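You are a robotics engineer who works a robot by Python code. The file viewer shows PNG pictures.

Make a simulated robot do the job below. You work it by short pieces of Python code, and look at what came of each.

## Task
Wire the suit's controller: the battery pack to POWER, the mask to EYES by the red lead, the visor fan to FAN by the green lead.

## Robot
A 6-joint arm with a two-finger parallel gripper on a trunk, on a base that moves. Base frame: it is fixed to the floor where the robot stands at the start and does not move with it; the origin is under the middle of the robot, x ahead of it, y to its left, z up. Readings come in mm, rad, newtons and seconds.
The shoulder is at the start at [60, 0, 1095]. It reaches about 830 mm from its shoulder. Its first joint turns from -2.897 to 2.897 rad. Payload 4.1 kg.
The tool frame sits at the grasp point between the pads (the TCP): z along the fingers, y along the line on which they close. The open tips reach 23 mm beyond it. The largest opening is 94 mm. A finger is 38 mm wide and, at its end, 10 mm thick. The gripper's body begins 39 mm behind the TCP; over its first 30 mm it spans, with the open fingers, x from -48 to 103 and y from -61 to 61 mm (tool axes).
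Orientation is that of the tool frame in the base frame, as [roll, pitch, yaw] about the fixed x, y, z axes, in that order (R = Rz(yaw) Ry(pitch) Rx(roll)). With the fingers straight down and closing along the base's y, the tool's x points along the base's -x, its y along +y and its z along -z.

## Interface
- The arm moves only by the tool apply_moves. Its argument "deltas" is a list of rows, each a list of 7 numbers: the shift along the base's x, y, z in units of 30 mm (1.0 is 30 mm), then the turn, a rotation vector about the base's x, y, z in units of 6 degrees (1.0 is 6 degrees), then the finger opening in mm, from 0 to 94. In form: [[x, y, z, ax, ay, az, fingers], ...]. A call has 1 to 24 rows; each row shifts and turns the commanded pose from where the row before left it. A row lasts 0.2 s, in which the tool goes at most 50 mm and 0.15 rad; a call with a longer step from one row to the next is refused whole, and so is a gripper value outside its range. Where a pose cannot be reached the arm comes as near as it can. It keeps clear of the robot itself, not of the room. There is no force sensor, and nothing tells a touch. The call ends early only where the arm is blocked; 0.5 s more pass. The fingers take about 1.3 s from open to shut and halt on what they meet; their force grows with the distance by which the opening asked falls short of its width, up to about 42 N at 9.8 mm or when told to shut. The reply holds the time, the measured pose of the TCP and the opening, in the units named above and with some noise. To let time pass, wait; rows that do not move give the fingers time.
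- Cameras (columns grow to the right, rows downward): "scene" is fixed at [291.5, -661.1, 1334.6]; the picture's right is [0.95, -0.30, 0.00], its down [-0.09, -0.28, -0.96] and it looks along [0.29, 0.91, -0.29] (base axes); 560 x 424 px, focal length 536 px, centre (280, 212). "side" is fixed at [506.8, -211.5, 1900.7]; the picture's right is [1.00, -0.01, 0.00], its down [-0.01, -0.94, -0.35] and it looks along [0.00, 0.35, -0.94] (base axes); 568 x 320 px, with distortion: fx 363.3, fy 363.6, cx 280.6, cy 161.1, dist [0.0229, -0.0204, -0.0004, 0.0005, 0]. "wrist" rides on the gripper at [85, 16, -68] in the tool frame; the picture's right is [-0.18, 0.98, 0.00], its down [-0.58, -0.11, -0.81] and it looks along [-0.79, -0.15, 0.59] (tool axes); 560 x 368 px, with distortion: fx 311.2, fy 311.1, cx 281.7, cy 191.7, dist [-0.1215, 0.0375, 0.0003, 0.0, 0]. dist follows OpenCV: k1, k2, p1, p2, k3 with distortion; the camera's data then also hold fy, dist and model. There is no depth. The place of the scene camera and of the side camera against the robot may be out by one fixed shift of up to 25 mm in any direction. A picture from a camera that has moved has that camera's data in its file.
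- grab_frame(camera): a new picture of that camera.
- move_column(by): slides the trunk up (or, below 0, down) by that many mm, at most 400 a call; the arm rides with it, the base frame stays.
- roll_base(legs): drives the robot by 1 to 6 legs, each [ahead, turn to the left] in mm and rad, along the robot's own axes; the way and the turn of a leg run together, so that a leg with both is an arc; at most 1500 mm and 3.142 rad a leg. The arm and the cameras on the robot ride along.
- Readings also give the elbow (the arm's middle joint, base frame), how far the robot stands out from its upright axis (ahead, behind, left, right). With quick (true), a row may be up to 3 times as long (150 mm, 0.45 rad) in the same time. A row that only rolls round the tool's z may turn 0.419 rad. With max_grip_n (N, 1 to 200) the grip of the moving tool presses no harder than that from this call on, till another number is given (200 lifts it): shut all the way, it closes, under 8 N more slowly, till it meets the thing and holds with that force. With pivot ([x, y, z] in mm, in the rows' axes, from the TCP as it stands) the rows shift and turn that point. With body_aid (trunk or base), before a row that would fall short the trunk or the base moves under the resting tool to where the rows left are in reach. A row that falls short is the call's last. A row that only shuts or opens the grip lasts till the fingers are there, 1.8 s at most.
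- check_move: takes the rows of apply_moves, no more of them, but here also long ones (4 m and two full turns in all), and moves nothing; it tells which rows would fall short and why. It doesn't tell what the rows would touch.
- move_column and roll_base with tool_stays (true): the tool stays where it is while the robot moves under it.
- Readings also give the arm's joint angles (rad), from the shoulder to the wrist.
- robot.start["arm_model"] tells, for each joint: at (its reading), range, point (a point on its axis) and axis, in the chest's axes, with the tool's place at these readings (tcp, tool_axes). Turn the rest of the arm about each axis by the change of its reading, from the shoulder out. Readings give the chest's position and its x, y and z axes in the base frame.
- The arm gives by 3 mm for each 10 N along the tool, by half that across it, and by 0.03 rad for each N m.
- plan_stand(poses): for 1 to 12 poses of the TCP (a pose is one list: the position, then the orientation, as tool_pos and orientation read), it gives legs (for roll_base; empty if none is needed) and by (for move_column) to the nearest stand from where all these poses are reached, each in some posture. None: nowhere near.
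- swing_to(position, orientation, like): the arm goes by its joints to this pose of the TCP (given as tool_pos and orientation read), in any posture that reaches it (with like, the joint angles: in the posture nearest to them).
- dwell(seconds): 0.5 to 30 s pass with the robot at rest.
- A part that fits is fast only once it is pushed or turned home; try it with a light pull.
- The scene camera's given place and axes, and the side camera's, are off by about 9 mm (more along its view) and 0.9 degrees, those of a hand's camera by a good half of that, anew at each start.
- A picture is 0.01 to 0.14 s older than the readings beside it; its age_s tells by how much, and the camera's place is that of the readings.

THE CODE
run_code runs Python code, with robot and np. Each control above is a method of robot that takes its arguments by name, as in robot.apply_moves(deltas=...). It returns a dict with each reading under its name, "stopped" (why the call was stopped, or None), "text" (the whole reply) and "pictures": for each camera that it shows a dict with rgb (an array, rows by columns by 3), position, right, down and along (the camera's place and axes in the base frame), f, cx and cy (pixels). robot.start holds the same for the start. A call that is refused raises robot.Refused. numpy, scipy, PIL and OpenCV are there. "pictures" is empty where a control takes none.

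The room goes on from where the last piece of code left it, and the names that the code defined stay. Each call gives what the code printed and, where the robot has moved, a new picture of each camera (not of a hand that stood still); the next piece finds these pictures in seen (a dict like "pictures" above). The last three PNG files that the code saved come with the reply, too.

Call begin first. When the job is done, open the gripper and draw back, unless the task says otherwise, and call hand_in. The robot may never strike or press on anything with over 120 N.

Request:
begin()

```text
The code runs in /workdir/runs/start0.
time: 0.0
tool_pos: [309.5, -192.4, 1332.9]
orientation: [3.141, 0.0, -3.142]
width: 94.3
joint angles: [0.656, -0.145, 0.0, 1.522, 0.0, 1.765, -0.656]
elbow: [51.6, 7.4, 1407.7]
trunk travel left (down, up): [-525.0, 65.0]
robot x, y, heading: [-3.3, 0.6, -0.0]
stands out: [361.0, 255.0, 278.0, 268.0]
chest position: [0.2, -1.2, 1093.9]
chest axes: [[1.0, 0.0, 0.0], [0.0, 1.0, 0.0], [0.0, 0.0, 1.0]]
at 0 s; pictures: scene, wrist, side
```

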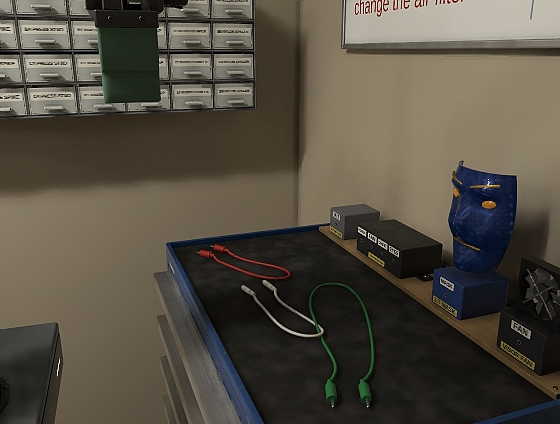

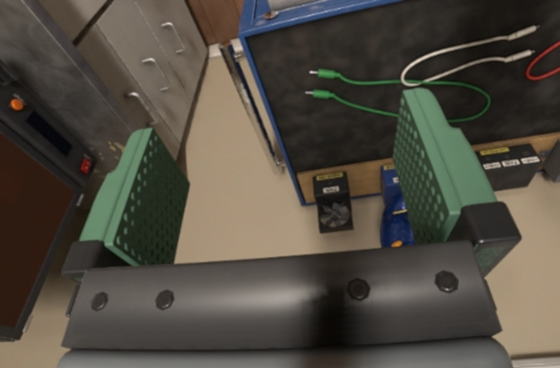

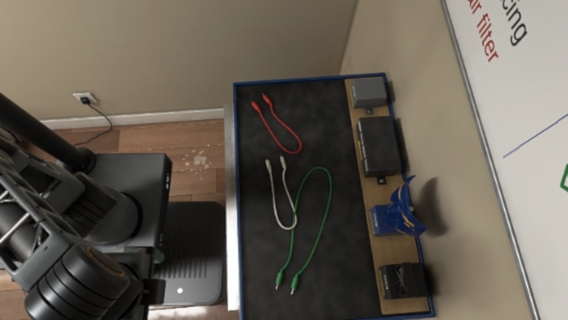

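```python
from PIL import Image
import cv2
s=robot.start
print({k:v for k,v in s.items() if k not in('pictures',)})
for k,p in s['pictures'].items():
    print(k,{a:b for a,b in p.items() if a!='rgb'})
def save(img,name,sc=3,box=None):
    im=Image.fromarray(img)
    if box: im=im.crop(box)
    im=im.resize((int(im.width*sc),int(im.height*sc)),Image.LANCZOS); im.save(name)
save(s['pictures']['scene']['rgb'],'a.png',4,(300,150,560,400))
save(s['pictures']['side']['rgb'],'b.png',4,(220,60,450,320))
save(s['pictures']['wrist']['rgb'],'c.png',3,(230,0,560,260))
```

```text
{'stopped': None, 'text': 'time: 0.0\ntool_pos: [309.5, -192.4, 1332.9]\norientation: [3.141, 0.0, -3.142]\nwidth: 94.3\njoint angles: [0.656, -0.145, 0.0, 1.522, 0.0, 1.765, -0.656]\nelbow: [51.6, 7.4, 1407.7]\ntrunk travel left (down, up): [-525.0, 65.0]\nrobot x, y, heading: [-3.3, 0.6, -0.0]\nstands out: [361.0, 255.0, 278.0, 268.0]\nchest position: [0.2, -1.2, 1093.9]\nchest axes: [[1.0, 0.0, 0.0], [0.0, 1.0, 0.0], [0.0, 0.0, 1.0]]', 'time': 0.0, 'tool_pos': [309.5, -192.4, 1332.9], 'orientation': [3.141, 0.0, -3.142], 'width': 94.3, 'joint angles': [0.656, -0.145, 0.0, 1.522, 0.0, 1.765, -0.656], 'elbow': [51.6, 7.4, 1407.7], 'trunk travel left (down, up)': [-525.0, 65.0], 'robot x, y, heading': [-3.3, 0.6, -0.0], 'stands out': [361.0, 255.0, 278.0, 268.0], 'chest position': [0.2, -1.2, 1093.9], 'chest axes': [[1.0, 0.0, 0.0], [0.0, 1.0, 0.0], [0.0, 0.0, 1.0]], 'arm_model': {'at': [0.65607, -0.14469, 0.0, 1.52175, -0.00017, 1.76453, -0.65607], 'range': [[-2.86234, 2.86234], [-1.46608, 2.05949], [0.0, 0.0], [0.03491, 2.56563], [-2.86234, 2.86234], [-2.00713, 2.00713], [-3.00197, 3.00197]], 'point': [[60.0, 0.0, -160.8], [60.0, 0.0, 0.1], [49.3, 8.2, 92.7], [52.8, 5.5, 314.2], [131.1, -54.7, 370.5], [309.2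, -191.8, 414.6], [309.1, -191.9, 344.6]], 'axis': [[0.0, 0.0, -1.0], [0.6101, 0.7923, 0.0], [0.0, 0.0, 0.0], [0.6101, 0.7923, 0.0], [0.7775, -0.5987, 0.1925], [0.6101, 0.7923, -0.0001], [-0.0001, -0.0001, -1.0]], 'slides': [False, False, False, False, False, False, False], 'tcp': [309.1, -191.9, 237.6], 'tool_axes': [[-1.0, 0.0001, 0.0001], [0.0001, 1.0, -0.0001], [-0.0001, -0.0001, -1.0]]}}
scene {'position': array([ 291.5, -661.1, 1334.6]), 'right': array([ 0.9526, -0.3042,  0.    ]), 'down': array([-0.0889, -0.2784, -0.9563]), 'along': array([ 0.2909,  0.911 , -0.2923]), 'f': 535.8, 'cx': 280.0, 'cy': 212.0, 'age_s': 0.031}
wrist {'position': array([ 224. , -176.7, 1401.3]), 'right': array([1.845e-01, 9.828e-01, 3.000e-04]), 'down': array([ 0.5808, -0.1092,  0.8067]), 'along': array([ 0.7928, -0.1487, -0.591 ]), 'f': 311.2, 'cx': 281.7, 'cy': 191.7, 'fy': 311.1, 'dist': array([-0.1215,  0.0375,  0.0003,  0.    ,  0.    ]), 'model': 'radial', 'age_s': 0.047}
side {'position': array([ 506.8, -211.5, 1900.7]), 'right': array([ 1.    , -0.0076,  0.    ]), 'down': array([-0.0071, -0.9359, -0.3521]), 'along': array([ 0.0027,  0.3521, -0.9359]), 'f': 363.3, 'cx': 280.6, 'cy': 161.1, 'fy': 363.6, 'dist': array([ 0.0229, -0.0204, -0.0004,  0.0005,  0.    ]), 'model': 'radial', 'age_s': 0.031}
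at 0 s; pictures: a.png, b.png, c.png
```

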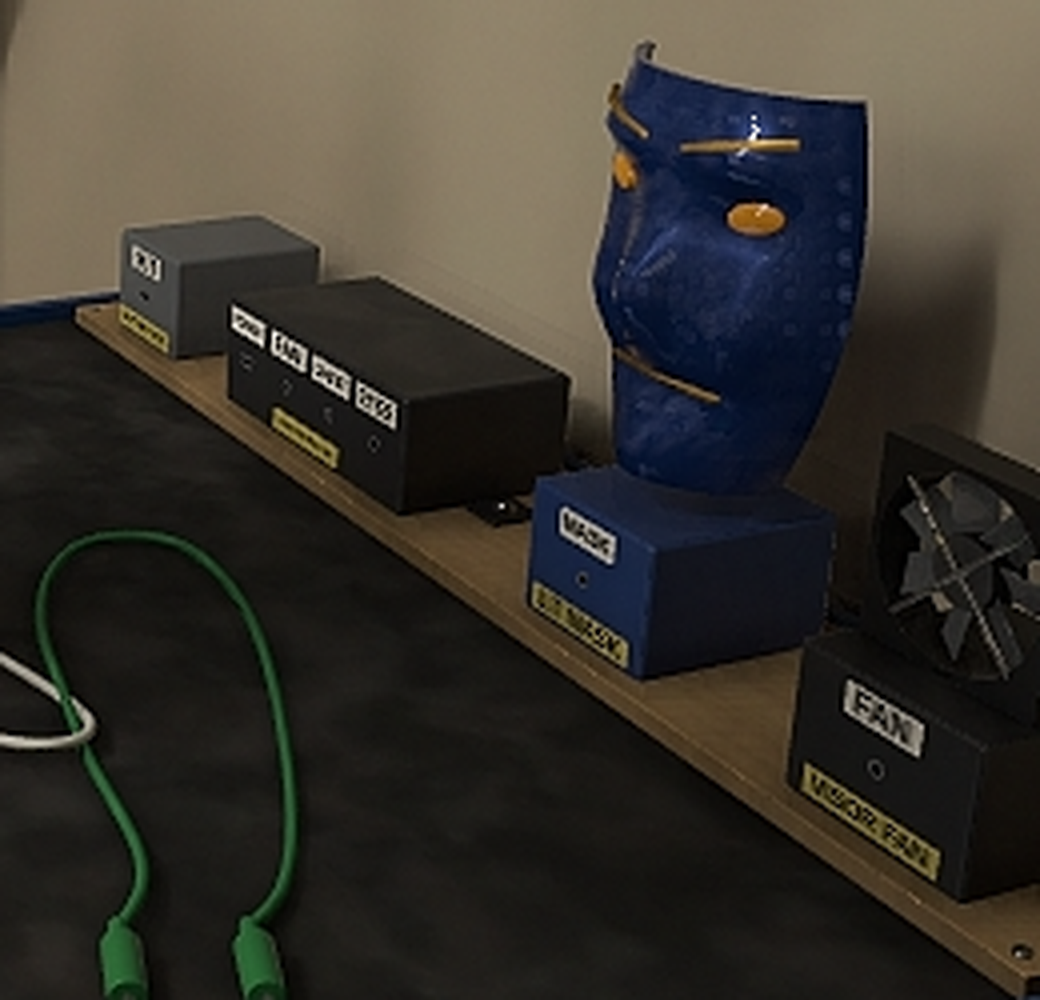

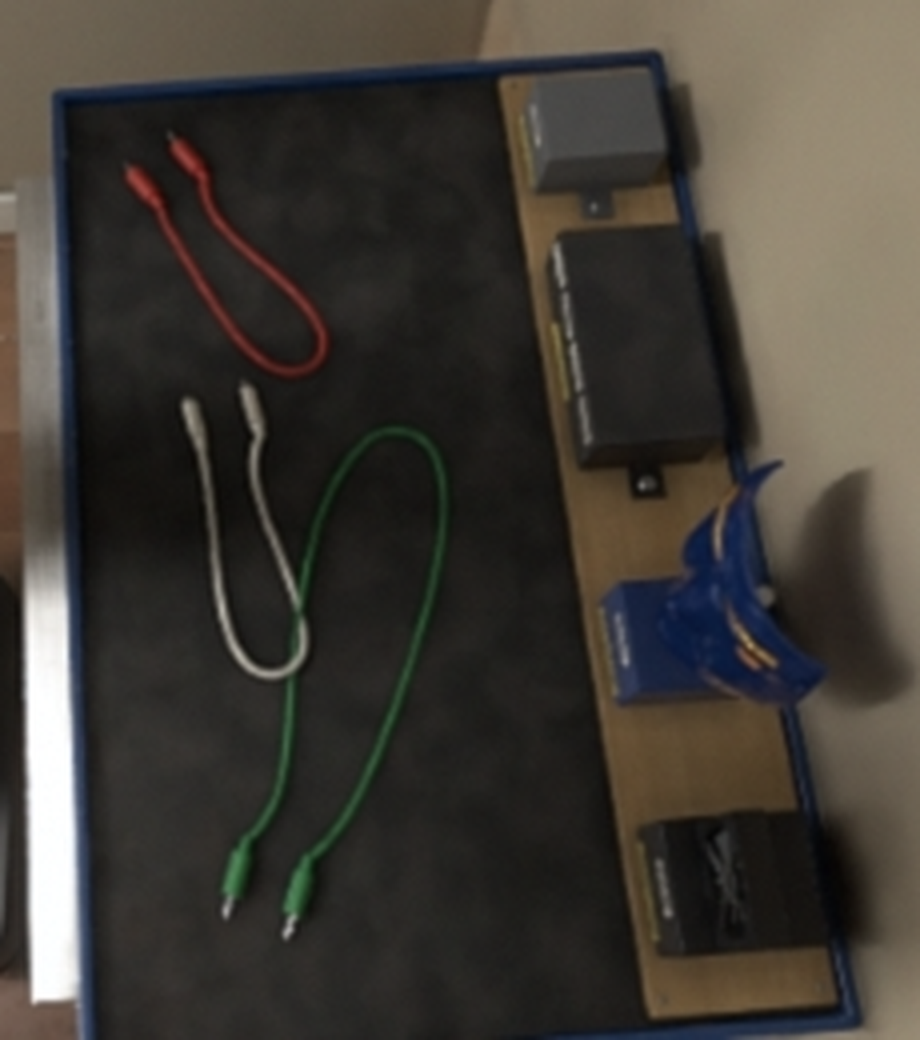

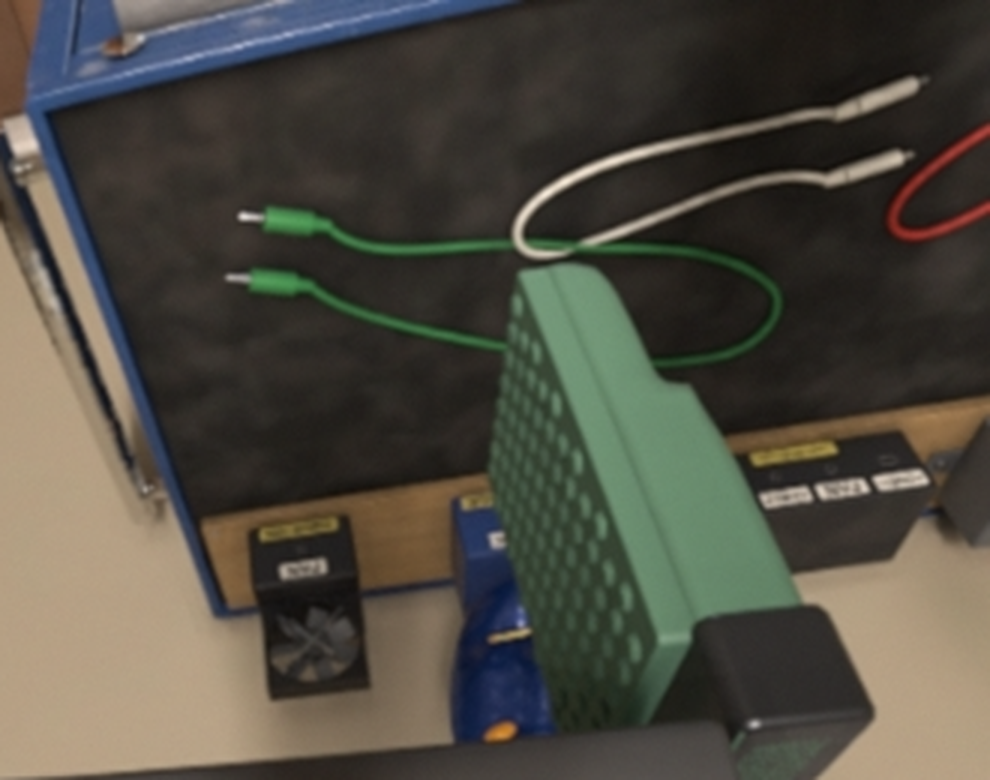

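```python
from scipy.spatial.transform import Rotation as Rot
def Kd(p):
    K=np.array([[p['f'],0,p['cx']],[0,p.get('fy',p['f']),p['cy']],[0,0,1.]])
    return K,np.array(p.get('dist',np.zeros(5)),float)
def Rc(p):
    M=np.array([p['right'],p['down'],p['along']],float).T
    u,_,vt=np.linalg.svd(M); return u@vt
def ray(p,uv):
    K,d=Kd(p)
    n=cv2.undistortPointsIter(np.array([[uv]],float),K,d,None,None,(3,100,1e-9))[0,0]
    v=Rc(p)@np.array([n[0],n[1],1]); return np.array(p['position'],float),v/np.linalg.norm(v)
def proj(p,X):
    K,d=Kd(p); X=np.atleast_2d(np.array(X,float))
    c=(X-p['position'])@Rc(p)
    return cv2.projectPoints(c,np.zeros(3),np.zeros(3),K,d)[0][:,0]
def tri(obs):
    A=np.zeros((3,3));b=np.zeros(3)
    for p,uv in obs:
        o,v=ray(p,uv);M=np.eye(3)-np.outer(v,v);A+=M;b+=M@o
    X=np.linalg.solve(A,b)
    return X.round(1),[ (proj(p,X)[0]-uv).round(1).tolist() for p,uv in obs]
def onz(p,uv,z):
    o,v=ray(p,uv);return o+v*(z-o[2])/v[2]
P0=s['pictures'];sc,wr,sd=P0['scene'],P0['wrist'],P0['side']
print('g1',tri([(sc,(332,407)),(sd,(276.5,289)),(wr,(310,72))]))
print('g2',tri([(sc,(368,407)),(sd,(292,294)),(wr,(306,93))]))
print('w1',tri([(sc,(241,286)),(sd,(266.5,158)),(wr,(539,26.5))]))
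print('w2',tri([(sc,(263,281)),(sd,(281,155)),(wr,(534,51.5))]))
print('r1',tri([(sc,(196,251)),(sd,(251,100.5))]))
print('r2',tri([(sc,(211,246)),(sd,(262,93))]))
print('fan sock',tri([(sc,(519,342)),(wr,(330,183))]))
print('pw sock',tri([(sc,(362,240)),(wr,(526,153))]))
print('FAN sock',tri([(sc,(371.5,246.5)),(wr,(507,156))]))
print('mask box top fr',tri([(sc,(463,287)),(sd,(375,235))]))
print('ctl top fr',tri([(sc,(402,249.5)),(sd,(368,175))]))
print('ctl top fl',tri([(sc,(357,222)),(sd,(360,118))]))
print('bat top fr',tri([(sc,(345,215.5)),(sd,(356.5,99))]))
```

```text
g1 (array([ 502.8, -188.7,  953.3]), [[-0.9, -4.6], [2.4, -0.7], [-3.6, -4.2]])
g2 (array([ 541.1, -200.5,  953.7]), [[-1.3, -5.1], [2.6, -0.7], [-3.6, -4.2]])
w1 (array([477.8, 154.7, 954.9]), [[-2.7, -3.6], [2.7, -0.3], [-3.9, -4.0]])
w2 (array([518.5, 163.8, 955.1]), [[-3.0, -3.7], [2.8, -0.4], [-4.4, -3.8]])
r1 (array([429. , 336.5, 951.7]), [[-3.1, -0.5], [2.0, 0.6]])
r2 (array([462.5, 362.7, 949.2]), [[-3.7, -0.6], [2.4, 0.8]])
fan sock (array([ 774.6, -171.6,  975.8]), [[2.2, -3.0], [-0.2, -2.1]])
pw sock (array([756.2, 249.3, 970.3]), [[0.9, -1.2], [-0.1, -1.4]])
FAN sock (array([756.6, 208.2, 971.7]), [[1.1, -1.5], [-0.2, -1.7]])
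mask box top fr (array([ 743.4,  -74. , 1010.4]), [[-5.7, -0.1], [2.8, 1.7]])
ctl top fr (array([ 738.3,   80.8, 1011.3]), [[-3.0, -0.1], [1.8, 0.9]])
ctl top fl (array([ 733. ,  245.4, 1009.5]), [[-3.1, -0.2], [2.0, 0.9]])
bat top fr (array([ 731.8,  306. , 1005.2]), [[-4.3, -0.3], [2.9, 1.2]])
at 0 s; pictures: none, as the robot has not moved
```

```python
R0=np.diag([-1.,1,-1])
def RT(yaw=0,tilt=0,roll=0):
    return Rot.from_euler('z',yaw,degrees=True).as_matrix()@Rot.from_euler('y',-tilt,degrees=True).as_matrix()@Rot.from_euler('x',roll,degrees=True).as_matrix()@R0
def eul(R): return Rot.from_matrix(R).as_euler('xyz').tolist()
last=s; grip=94.
def pose(r=None):
    r=r or last
    return np.array(r['tool_pos'],float),Rot.from_euler('xyz',r['orientation']).as_matrix()
def rows_to(pos,R,w,step=30,astep=0.12,frm=None):
    p,Rn=frm or pose()
    d=np.array(pos,float)-p; rv=Rot.from_matrix(R@Rn.T).as_rotvec()
    n=max(1,int(np.ceil(max(np.linalg.norm(d)/step,np.linalg.norm(rv)/astep))))
    return [list(d/n/30)+list(np.degrees(rv)/n/6)+[w] for _ in range(n)]
def show(r):
    print('t',r['time'],'pos',r['tool_pos'],'ori',r['orientation'],'w',r['width'],'q',r['joint angles'],'stop',r['stopped'])
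def do(rows,**k):
    global last
    for i in range(0,len(rows),24):
        last=robot.apply_moves(deltas=[[float(x) for x in r] for r in rows[i:i+24]],**k)
        if last['stopped']: print('STOP',last['text']);break
    return last
def goto(pos,R=None,w=None,step=30,astep=0.12,quiet=False,**k):
    global grip
    if w is not None: grip=w
    if R is None: R=pose()[1]
    r=do(rows_to(pos,R,grip,step,astep),**k)
    if not quiet: show(r)
    return r
for pts in ([[725,330,992],[725,250,992]],[[740,-172,992],[725,208,992]],[[740,-172,992],[725,330,992]],[[730,-45,992],[725,100,992]]):
    print(robot.plan_stand(poses=[p+eul(RT()) for p in pts]))
r=goto([480,0,1250],RT()); print(r['text']); print(r.keys(), r['pictures'].keys())
```

```text
{'stopped': None, 'text': 'legs: [[0.0, 1.25], [237.2, 0.0], [0.0, -1.25]]\nby: 0.0', 'legs': [[0.0, 1.25], [237.2, 0.0], [0.0, -1.25]], 'by': 0.0, 'pictures': {}}
{'stopped': None, 'text': 'legs: None\nby: None', 'legs': None, 'by': None, 'pictures': {}}
{'stopped': None, 'text': 'legs: None\nby: None', 'legs': None, 'by': None, 'pictures': {}}
{'stopped': None, 'text': 'legs: [[75.0, 0.0]]\nby: 0.0', 'legs': [[75.0, 0.0]], 'by': 0.0, 'pictures': {}}
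t 2.5 pos [480.4, -0.2, 1249.9] ori [-3.141, -0.002, -3.142] w 94.3 q [-0.002, 0.15, 0.0, 1.442, -0.002, 1.55, 0.003] stop None
time: 2.5
tool_pos: [480.4, -0.2, 1249.9]
orientation: [-3.141, -0.002, -3.142]
width: 94.3
joint angles: [-0.002, 0.15, 0.0, 1.442, -0.002, 1.55, 0.003]
elbow: [142.6, 3.6, 1397.9]
joints allow a turn about the tool's z of: [2.967, -2.967]
trunk travel left (down, up): [-525.0, 65.0]
robot x, y, heading: [-3.3, 0.6, -0.0]
stands out: [528.0, 255.0, 277.0, 268.0]
chest position: [-0.1, -1.3, 1093.9]
chest axes: [[1.0, 0.0, 0.0003], [0.0, 1.0, 0.0001], [-0.0003, -0.0001, 1.0]]
dict_keys(['stopped', 'text', 'time', 'tool_pos', 'orientation', 'width', 'joint angles', 'elbow', "joints allow a turn about the tool's z of", 'trunk travel left (down, up)', 'robot x, y, heading', 'stands out', 'chest position', 'chest axes', 'pictures']) dict_keys([])
at 2 s; pictures: scene, wrist, side
```

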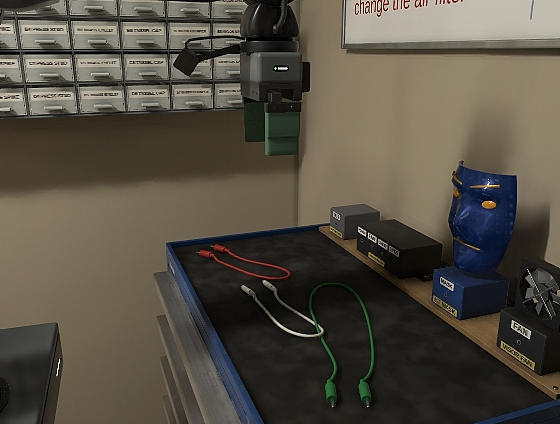

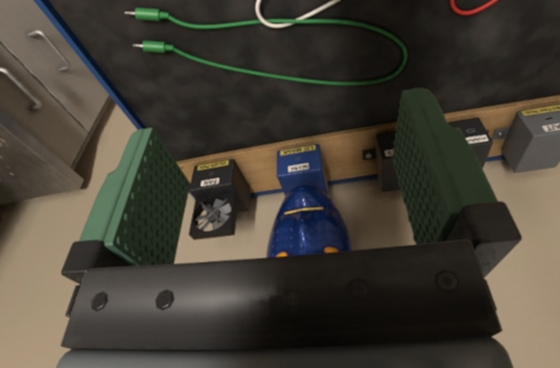

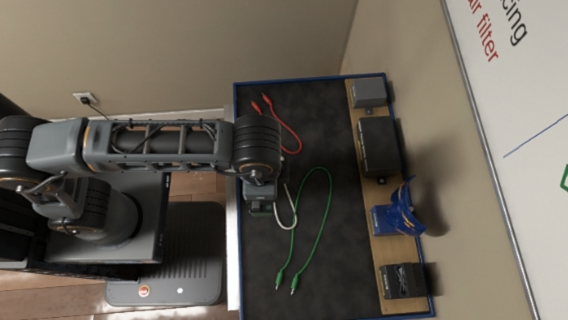

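```python
S={}
def snap(name,cam='wrist',n=4):
    fr=[robot.grab_frame(camera=cam) for _ in range(n)]
    ps=[f['pictures'][cam] for f in fr]
    p=dict(ps[-1]); p['rgb']=np.mean([q['rgb'].astype(float) for q in ps],0).round().astype(np.uint8)
    p['position']=np.mean([q['position'] for q in ps],0)
    for k in('right','down','along'): p[k]=np.mean([q[k] for q in ps],0)
    p['raw']=[{k:v for k,v in f.items() if k not in('pictures',)} for f in fr]
    S[name]=p; return p
def gam(img,g=0.65): return (255*(img/255.)**g).astype(np.uint8)
goto([620,170,1060],RT())
p=snap('c1'); print(p['raw'][0]); print(p['position'])
save(gam(p['rgb'])[::-1,::-1].copy(),'a.png',2.5)
```

```text
t 5.0 pos [620.7, 170.4, 1060.1] ori [-3.141, -0.002, -3.142] w 94.3 q [-0.297, 0.808, 0.0, 1.012, -0.002, 1.323, 0.297] stop None
{'stopped': None, 'text': 'taken', 'taken': ''}
[ 533.7  186.8 1128.3]
at 5 s; pictures: scene, wrist, side, a.png
```

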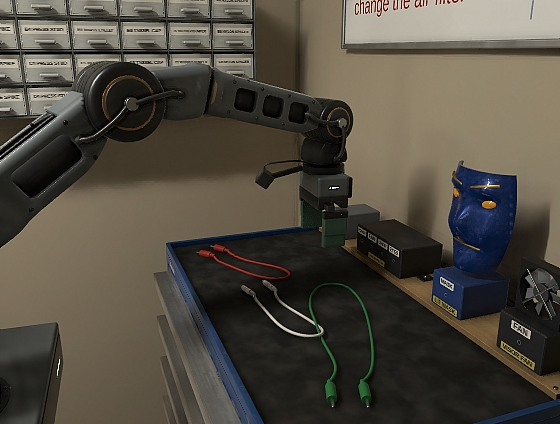

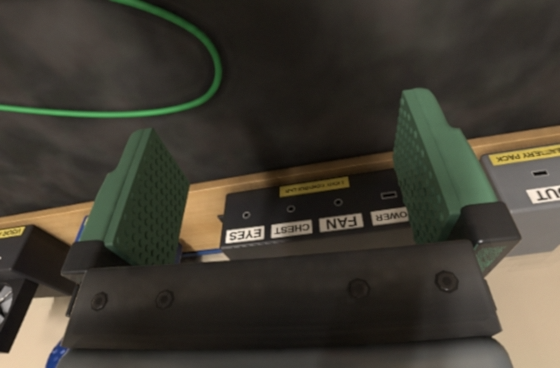

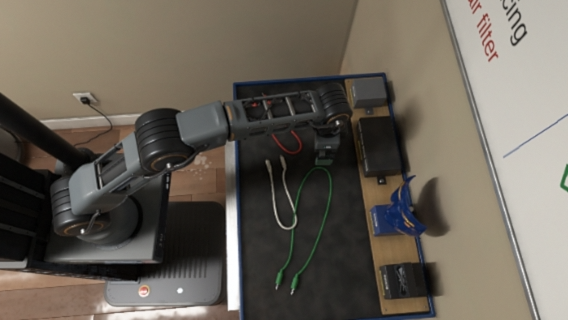

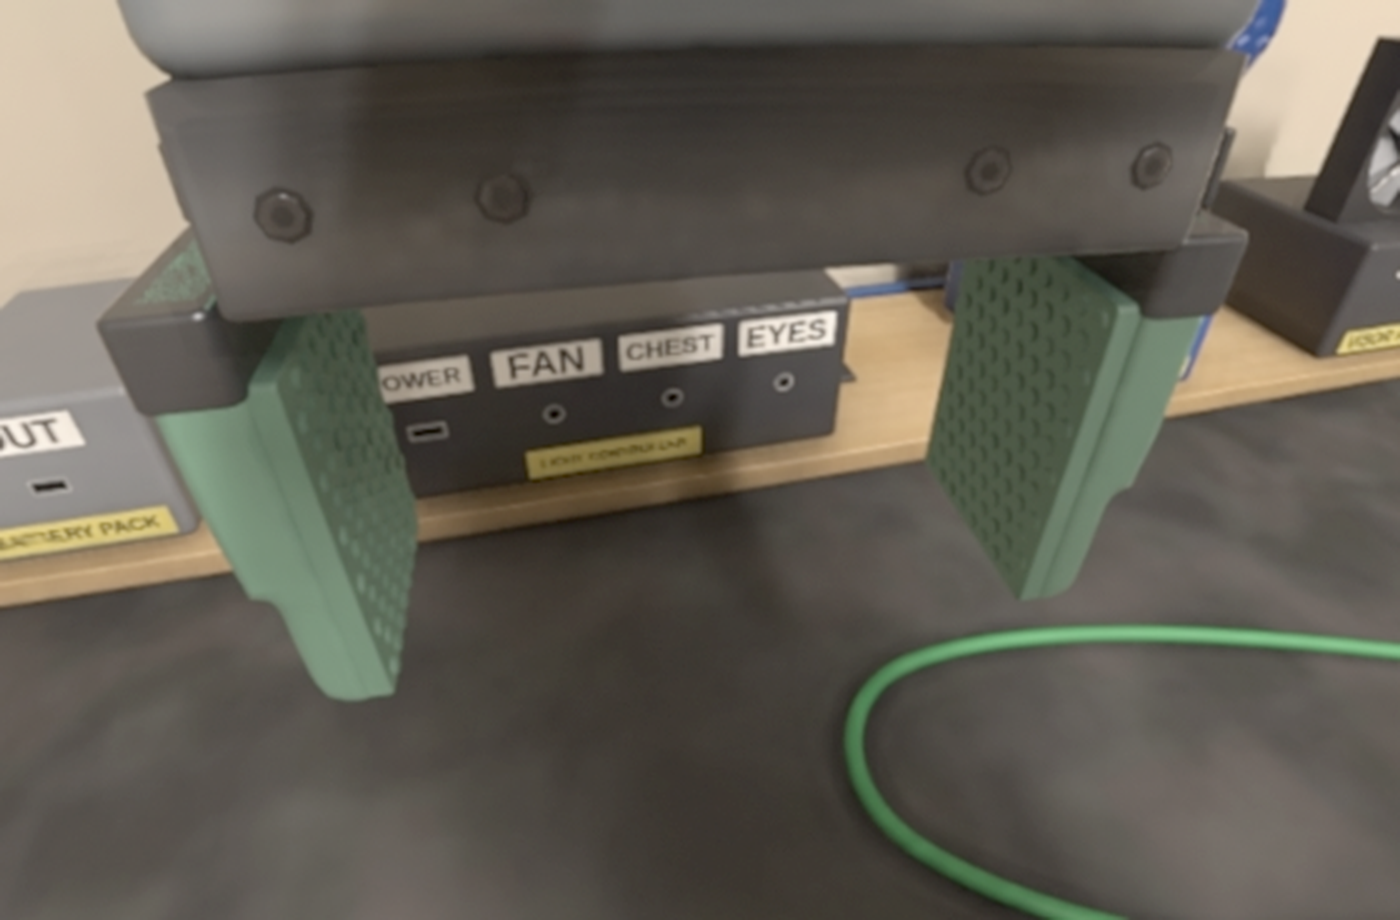

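```python
for i in range(4):
    r=robot.dwell(seconds=0.5); show(r); p=robot.grab_frame(camera='wrist')['pictures']['wrist']; print(p['position'],p['along'],p['right'])
last=r
goto([500,100,1200],RT())
rows=rows_to([290,60,1150],RT(0,-35),94)
print(robot.check_move(deltas=rows)['text'])
goto([290,60,1150],RT(0,-35))
p=snap('gap'); save(gam(p['rgb'])[::-1,::-1].copy(),'a.png',2)
```

```text
t 5.5 pos [620.8, 170.1, 1060.2] ori [3.141, 0.0, -3.142] w 94.3 q [-0.297, 0.805, 0.0, 1.018, 0.0, 1.319, 0.297] stop None
[ 533.7  186.5 1128.3] [ 0.7936 -0.1483 -0.5901] [1.842e-01 9.829e-01 7.000e-04]
t 6.0 pos [620.7, 170.0, 1060.3] ori [3.141, 0.0, -3.142] w 94.3 q [-0.297, 0.805, 0.0, 1.018, 0.0, 1.319, 0.297] stop None
[ 533.6  186.5 1128.3] [ 0.7935 -0.1483 -0.5902] [1.842e-01 9.829e-01 6.000e-04]
t 6.5 pos [620.7, 170.1, 1060.2] ori [3.141, 0.0, -3.142] w 94.3 q [-0.297, 0.805, 0.0, 1.018, 0.0, 1.319, 0.297] stop None
[ 533.6  186.5 1128.3] [ 0.7935 -0.1483 -0.5903] [1.842e-01 9.829e-01 6.000e-04]
t 7.0 pos [620.7, 170.1, 1060.2] ori [3.141, 0.0, -3.142] w 94.3 q [-0.297, 0.805, 0.0, 1.018, 0.0, 1.319, 0.297] stop None
[ 533.6  186.5 1128.3] [ 0.7935 -0.1483 -0.5903] [1.841e-01 9.829e-01 5.000e-04]
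t 8.9 pos [499.8, 99.6, 1198.9] ori [3.141, 0.0, -3.142] w 94.3 q [-0.223, 0.25, 0.0, 1.464, 0.0, 1.428, 0.223] stop None
every row is in reach
t 11.0 pos [290.5, 60.1, 1150.5] ori [-3.14, -0.609, 3.14] w 94.3 q [-0.182, -0.059, 0.0, 2.077, 0.105, 1.724, 0.168] stop None
at 11 s; pictures: scene, wrist, side, a.png
```

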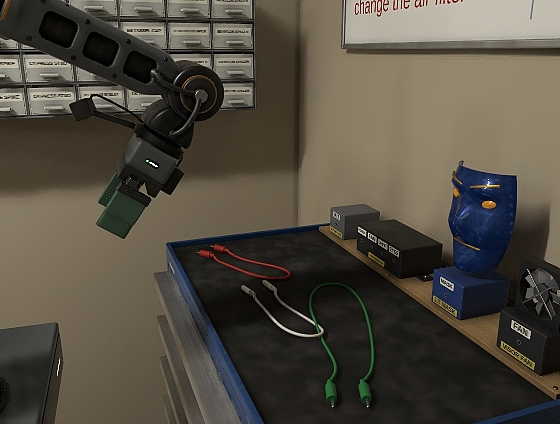

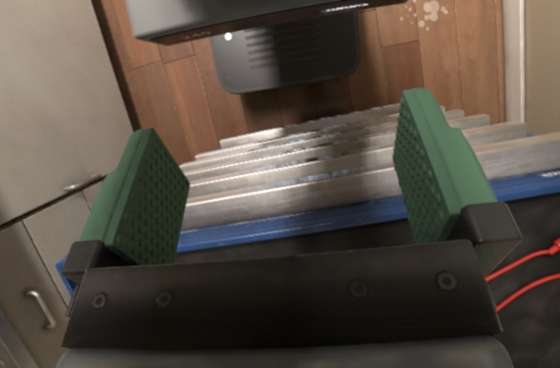

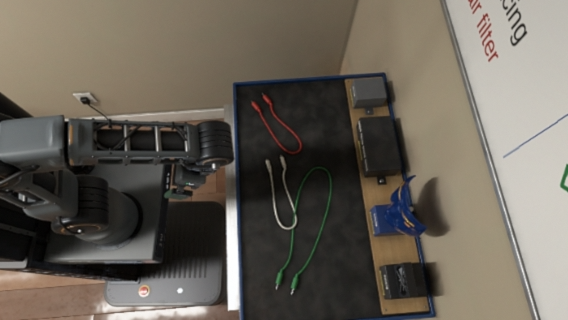

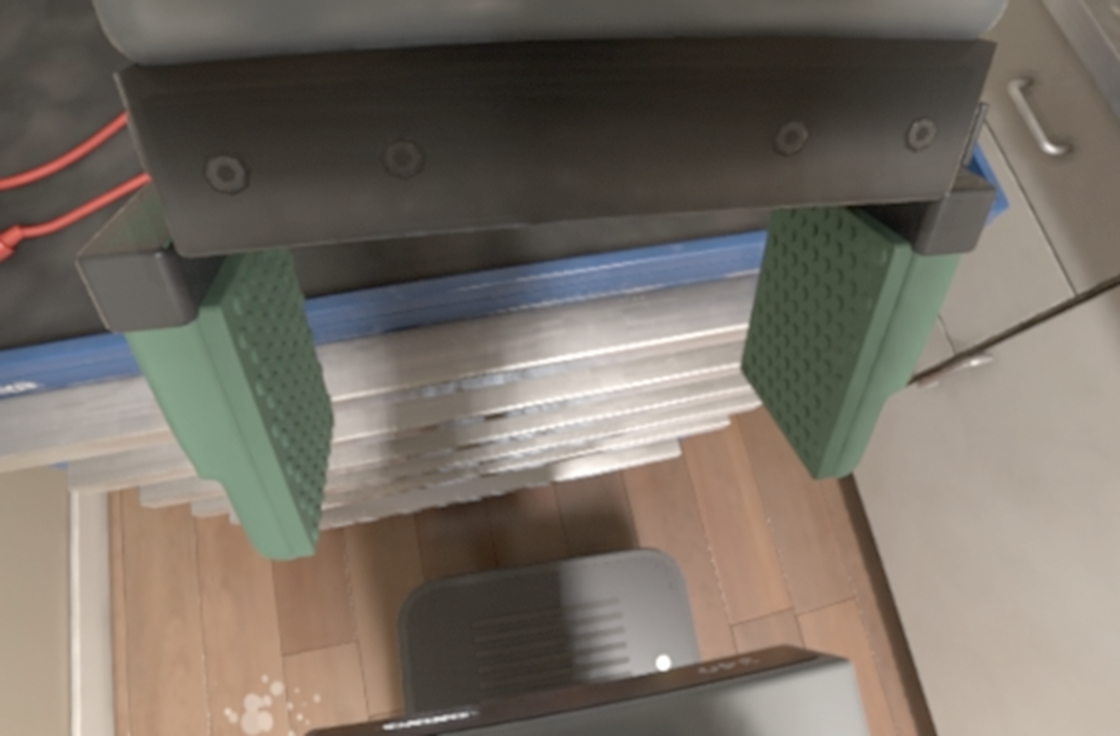

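```python
p=S['gap'];print(p['position'],last['tool_pos'])
for z in(850,880,900): print('top handle',z,onz(p,(280,185.5),z).round(),onz(sd,(227,200),z).round())
for z in(200,300,400): print('low handle',z,onz(p,(280,129),z).round())
for z in(150,200,250,300): print('base front',z,onz(p,(280,90),z).round(),onz(sd,(225,250),z).round(), 'sides',onz(p,(214,60),z).round(),onz(p,(360,40),z).round())
print('cabinet',onz(p,(133,125),0).round(),onz(p,(95,0),0).round(),'wall',onz(p,(505,100),0).round())
print(last['text'])
```

```text
[ 258.3   76.7 1256. ] [290.5, 60.1, 1150.5]
top handle 850 [384.  10. 850.] [350.  62. 850.]
top handle 880 [374.  15. 880.] [354.  54. 880.]
top handle 900 [368.  19. 900.] [357.  49. 900.]
low handle 200 [384. -64. 200.]
low handle 300 [373. -51. 300.]
low handle 400 [361. -38. 400.]
base front 150 [258. -50. 150.] [247.   2. 150.] sides [ 121. -261.  150.] [137. 234. 150.]
base front 200 [258. -44. 200.] [254.  -4. 200.] sides [ 127. -246.  200.] [143. 227. 200.]
base front 250 [258. -39. 250.] [261. -10. 250.] sides [ 133. -230.  250.] [148. 220. 250.]
base front 300 [258. -33. 300.] [269. -16. 300.] sides [ 139. -215.  300.] [154. 213. 300.]
cabinet [ 294. -725.   -0.] [-221. -750.    0.] wall [405. 790.   0.]
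time: 11.0
tool_pos: [290.5, 60.1, 1150.5]
orientation: [-3.14, -0.609, 3.14]
width: 94.3
joint angles: [-0.182, -0.059, 0.0, 2.077, 0.105, 1.724, 0.168]
elbow: [77.4, 4.9, 1409.7]
joints allow a turn about the tool's z of: [2.793, -3.142]
trunk travel left (down, up): [-525.0, 65.0]
robot x, y, heading: [-3.3, 0.6, -0.0]
stands out: [448.0, 255.0, 278.0, 268.0]
chest position: [0.5, -1.1, 1093.9]
chest axes: [[1.0, 0.0, -0.0003], [0.0, 1.0, -0.0001], [0.0003, 0.0001, 1.0]]
at 11 s; pictures: none, as the robot has not moved
```

```python
goto([330,0,1250],RT())
last=robot.roll_base(legs=[[-20,0],[0,1.5708],[140,0],[0,-1.5708]]);print(last['text'])
```

```text
t 12.7 pos [328.5, 1.0, 1251.1] ori [-3.138, 0.003, 3.139] w 94.3 q [-0.005, -0.339, 0.0, 1.939, -0.003, 1.538, 0.005] stop None
time: 22.0
tool_pos: [309.3, 140.7, 1249.2]
orientation: [-3.14, -0.001, 3.133]
width: 94.3
joint angles: [-0.007, -0.337, 0.0, 1.939, -0.002, 1.539, 0.007]
elbow: [-28.4, 142.7, 1399.4]
trunk travel left (down, up): [-525.0, 65.0]
robot x, y, heading: [-19.4, 145.2, -0.005]
stands out: [377.0, 263.0, 278.0, 268.0]
chest position: [-18.4, 140.9, 1095.4]
chest axes: [[1.0, -0.007, 0.0002], [0.007, 1.0, -0.0001], [-0.0002, 0.0001, 1.0]]
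at 22 s; pictures: scene, wrist, side
```

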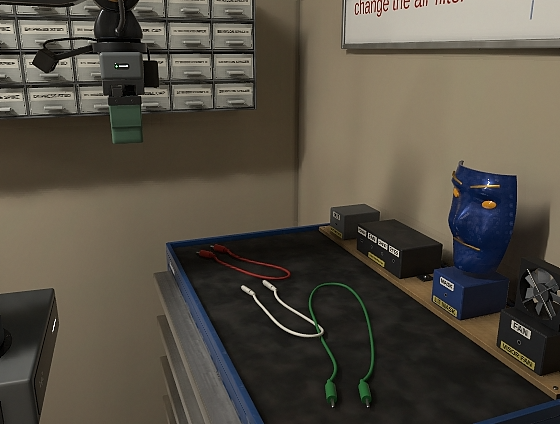

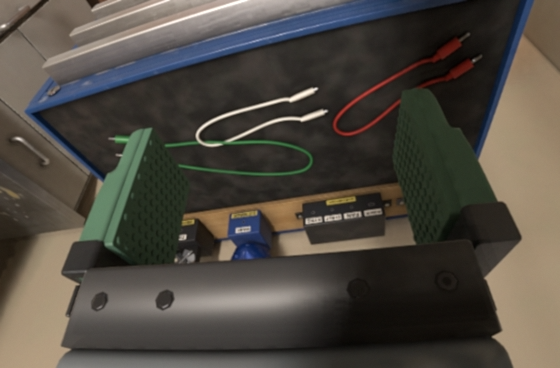

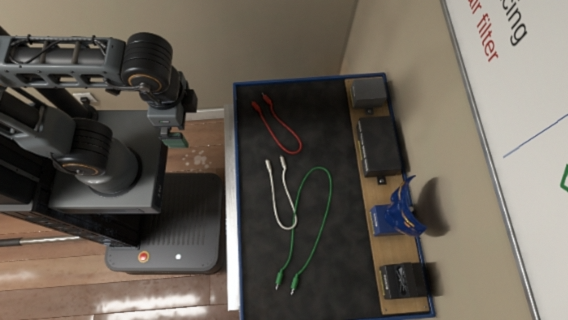

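```python
last=robot.roll_base(legs=[[91,0]]);print(last['text'])
last=robot.move_column(by=45);show(last)
for tgt in ([725,330,992],[730,250,992],[735,125,992],[740,-45,992],[440,335,965],[490,140,965],[520,-170,965]):
    print(tgt,robot.check_move(deltas=rows_to(tgt,RT(),94,step=200))['text'])
```

```text
time: 23.2
tool_pos: [399.7, 139.5, 1249.7]
orientation: [-3.139, 0.002, 3.137]
width: 94.3
joint angles: [-0.005, -0.337, 0.0, 1.939, -0.002, 1.539, 0.007]
elbow: [64.6, 141.1, 1400.6]
trunk travel left (down, up): [-525.0, 65.0]
robot x, y, heading: [70.0, 137.7, -0.0]
stands out: [376.0, 255.0, 278.0, 268.0]
chest position: [71.0, 140.2, 1093.7]
chest axes: [[1.0, -0.0025, 0.001], [0.0025, 1.0, -0.0001], [-0.001, 0.0001, 1.0]]
t 24.3 pos [399.0, 140.7, 1294.3] ori [-3.139, 0.0, 3.137] w 94.3 q [-0.007, -0.337, 0.0, 1.941, -0.002, 1.539, 0.009] stop None
[725, 330, 992] every row is in reach
[730, 250, 992] every row is in reach
[735, 125, 992] every row is in reach
[740, -45, 992] every row is in reach
[440, 335, 965] every row is in reach
[490, 140, 965] every row is in reach
[520, -170, 965] every row is in reach
at 24 s; pictures: scene, wrist, side
```

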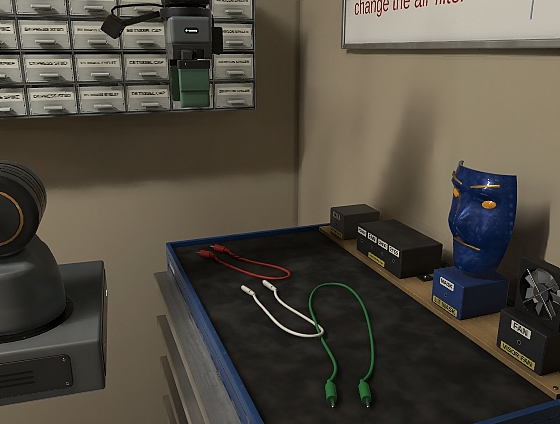

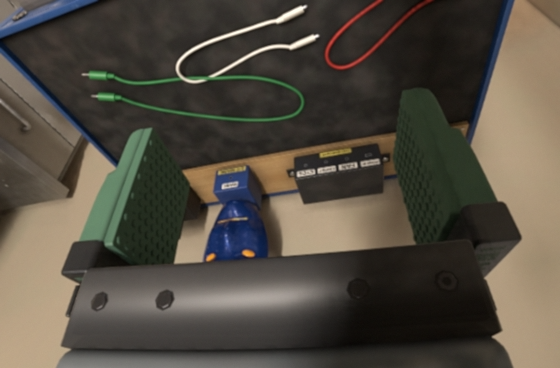

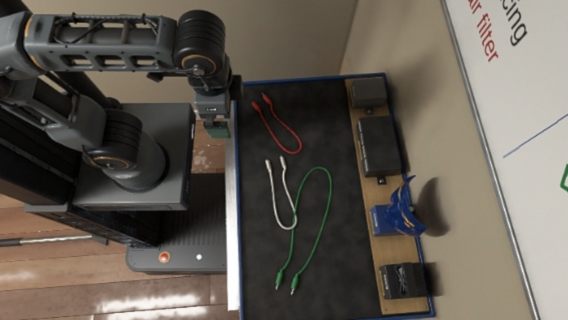

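```python
def settle(t=0.6):
    global last
    last=robot.dwell(seconds=t); return last
def view(name,pos=None,R=None,n=4,**k):
    if pos is not None: goto(pos,R,quiet=True,**k)
    settle(); p=snap(name,n=n); p['tp'],p['tR']=pose(); p['q']=last['joint angles']; p['w']=last['width']
    print(name,p['tp'],last['orientation'],'cam in tool',((p['position']-p['tp'])@p['tR']).round(1))
    return p
goto([560,200,1100],RT())
view('k1',[690,228,1010],RT())
view('k2',[690,165,1010],RT())
view('k3',[690,285,1010],RT())
view('k4',[680,190,1020],RT(35))
view('k5',[680,260,1020],RT(-35))
view('k6',[680,220,1000],RT(0,25))
view('k7',[700,220,1080],RT(0,-10))
view('k8',[640,220,1030],RT(0,10,20))
view('k9',[640,220,1030],RT(0,10,-20))
def sheet(names,fn,cols=3,sc=1,g=0.65):
    ims=[gam(S[n]['rgb'],g) for n in names]
    while len(ims)%cols: ims.append(ims[0]*0)
    save(np.vstack([np.hstack(ims[i:i+cols]) for i in range(0,len(ims),cols)]),fn,sc)
sheet(['k%d'%i for i in range(1,10)],'a.png')
```

```text
t 26.6 pos [561.1, 199.9, 1102.0] ori [-3.139, 0.0, 3.137] w 94.3 q [-0.143, 0.309, 0.0, 1.819, -0.003, 1.016, 0.147] stop None
k1 [ 690.5  227.3 1009. ] [3.137, -0.003, -3.136] cam in tool [ 87.1  15.9 -67.1]
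k2 [ 689.6  163.  1009.4] [-3.136, 0.006, -3.138] cam in tool [ 87.   16.2 -69. ]
k3 [ 689.9  286.7 1010.3] [3.137, -0.002, 3.136] cam in tool [ 85.2  14.5 -69. ]
k4 [ 679.4  191.3 1020.4] [3.138, -0.003, -2.533] cam in tool [ 85.8  14.8 -66.8]
k5 [ 682.   258.9 1019.8] [-3.135, 0.0, 2.533] cam in tool [ 85.7  14.9 -66.7]
k6 [ 679.1  220.5 1000. ] [-3.142, 0.434, -3.141] cam in tool [ 85.3  14.6 -69.1]
k7 [ 700.3  218.  1080.6] [-3.139, -0.171, -3.14] cam in tool [ 84.8  16.8 -67.1]
k8 [ 639.6  220.9 1029.8] [2.788, 0.177, 3.139] cam in tool [ 84.6  14.4 -68.2]
k9 [ 639.9  220.2 1029.3] [-2.794, 0.178, 3.139] cam in tool [ 85.1  14.8 -68.3]
at 47 s; pictures: scene, wrist, side, a.png
```

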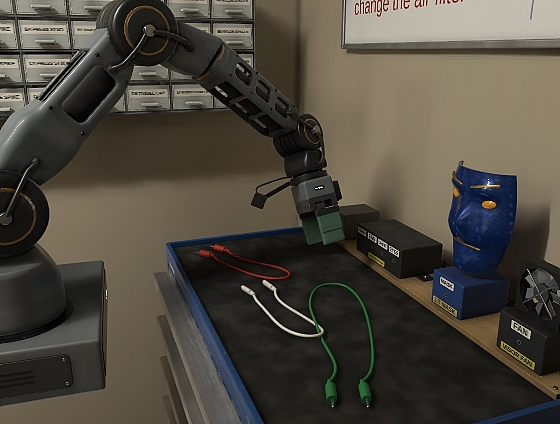

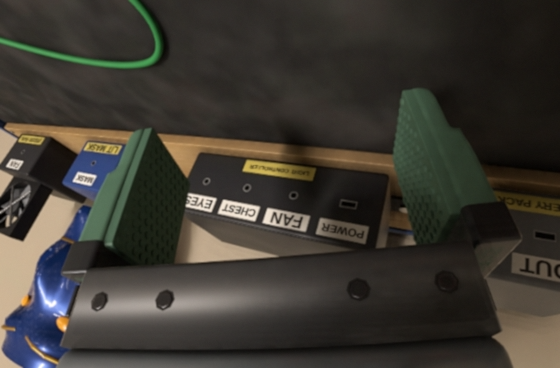

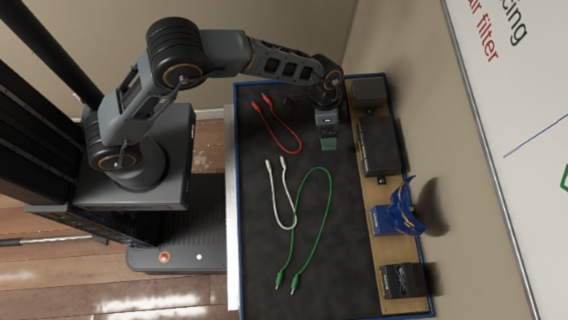

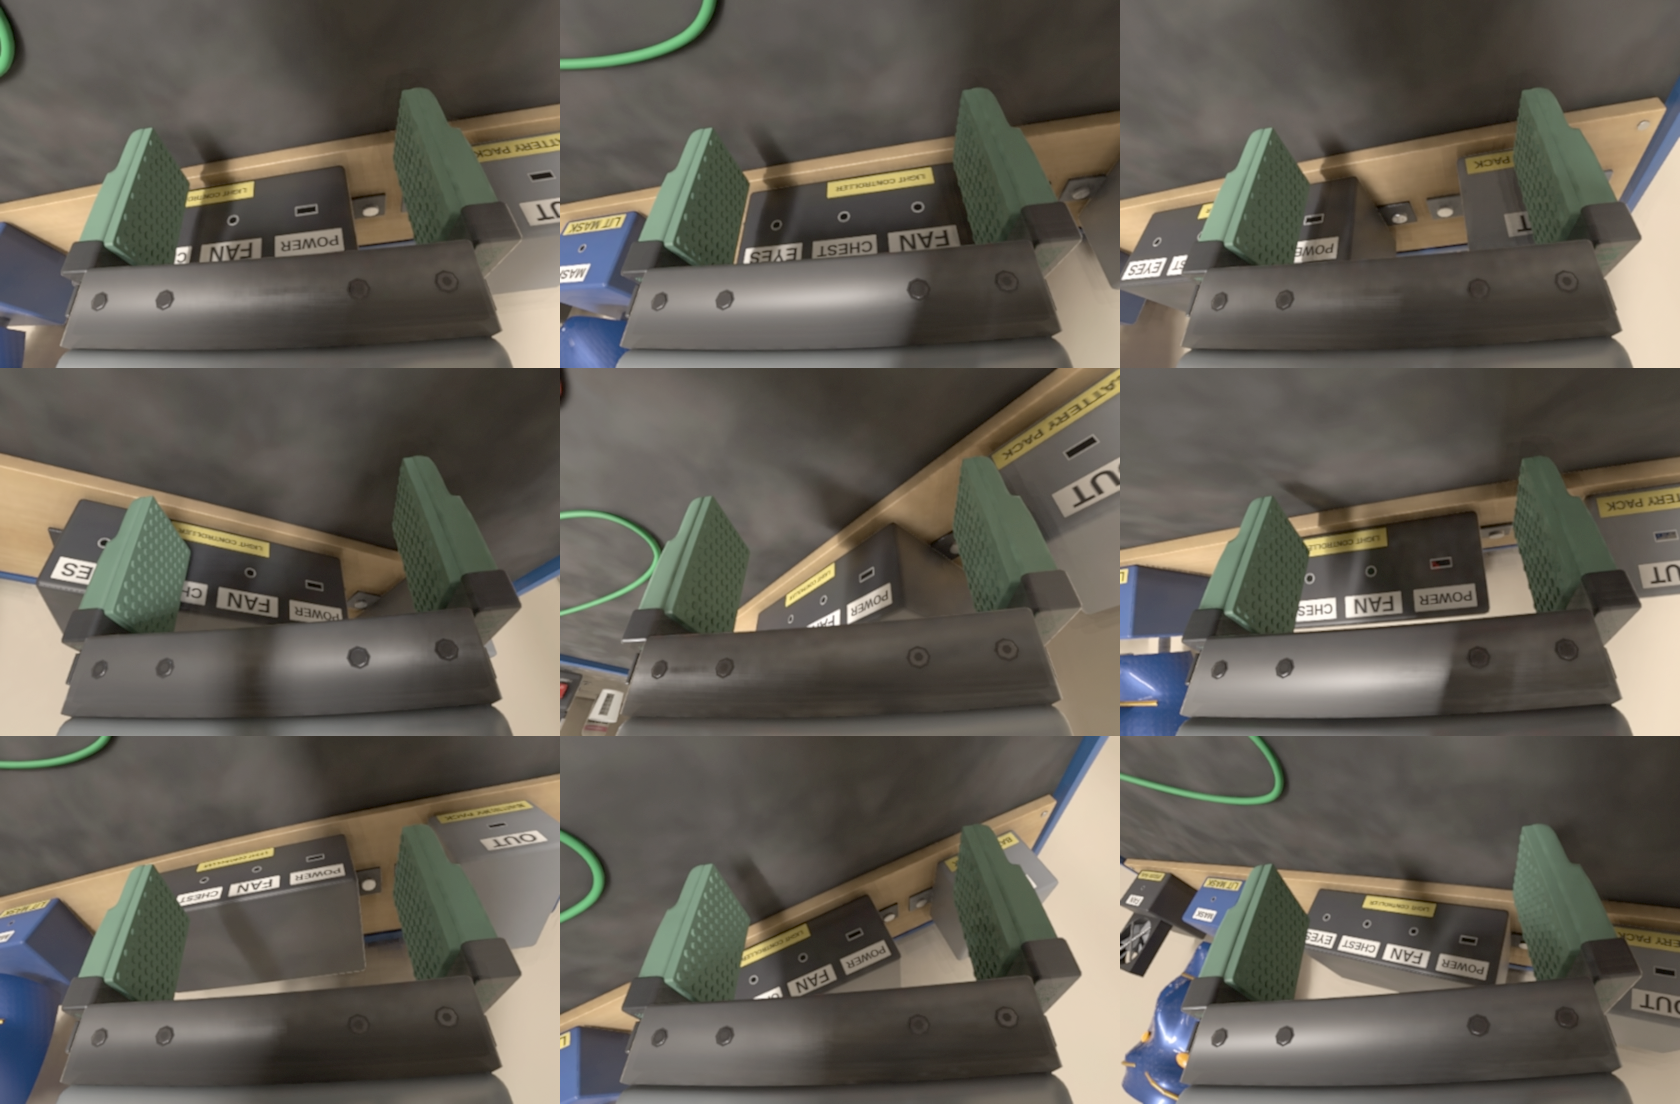

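```python
obs={'POWER':{'k1':(306,210),'k3':(194,219),'k4':(314,217),'k5':(307,206),'k6':(321,195),'k7':(315,121),'k8':(294,198),'k9':(348,204)},
'FAN':{'k1':(233,220),'k2':(357.5,207),'k4':(250.5,205),'k5':(263,232),'k6':(251,203),'k7':(257,133),'k8':(243,221),'k9':(293,195)},
'CHEST':{'k2':(283.5,216),'k5':(230,251),'k6':(190,210),'k7':(204,144),'k8':(193,244),'k9':(247,188)},
'EYES':{'k2':(216,225),'k3':(37,241),'k4':(104,175),'k9':(206.5,181)},
'OUT':{'k1':(541,176),'k5':(521,79),'k6':(546,167),'k7':(498,89),'k9':(545,236)},
'MASK':{'k2':(22,248),'k9':(93,163)}}
X={}
for k,o in obs.items():
    X[k],e=tri([(S[n],uv) for n,uv in o.items()]);print(k,X[k],e)
def rect(p,C,u,v,hw,hh,res=0.1):
    a=np.arange(-hw,hw+1e-6,res);b=np.arange(-hh,hh+1e-6,res)
    A,B=np.meshgrid(a,b);Pp=np.array(C)+A[...,None]*np.array(u)+B[...,None]*np.array(v)
    uv=proj(p,Pp.reshape(-1,3)).reshape(A.shape+(2,)).astype(np.float32)
    return cv2.remap(p['rgb'],uv[...,0],uv[...,1],cv2.INTER_CUBIC)
rowsI=[]
for k,o in obs.items():
    ims=[]
    for n in ['k%d'%i for i in range(1,10)]:
        im=gam(rect(S[n],X[k],(0,-1,0),(0,0,-1),9,7)) if n in o else np.zeros((141,181,3),np.uint8)
        im[70,:]=im[70,:]//2+[127,0,0];im[:,90]=im[:,90]//2+[127,0,0];ims.append(im)
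    rowsI.append(np.hstack(ims))
save(np.vstack(rowsI),'a.png',1)
```

```text
POWER [728.  231.2 996.7] [[-1.8, 1.7], [-2.2, -1.4], [-0.3, 0.5], [1.8, 3.7], [-0.1, -3.2], [-0.4, -1.5], [2.3, -0.1], [1.1, -0.7]]
FAN [730.  193.9 996.8] [[-2.7, 1.8], [3.4, -0.5], [-1.6, -0.7], [1.7, 2.9], [-0.4, -2.5], [-1.6, -2.2], [1.2, 0.2], [1.2, -0.4]]
CHEST [732.8 157.1 996.7] [[2.4, 0.4], [1.6, 3.1], [-1.3, -2.0], [-2.2, -1.7], [0.8, -0.1], [0.1, -0.8]]
EYES [735.3 121.2 996.8] [[3.0, 0.1], [-1.4, -0.2], [-3.1, -0.5], [0.6, -0.1]]
OUT [720.4 337.4 997.4] [[0.4, 1.7], [2.6, 4.5], [-0.3, -1.9], [0.3, -2.8], [-0.2, -0.8]]
MASK [742.6 -19.3 997.8] [[0.4, 0.1], [-0.2, -0.1]]
at 47 s; pictures: a.png
```

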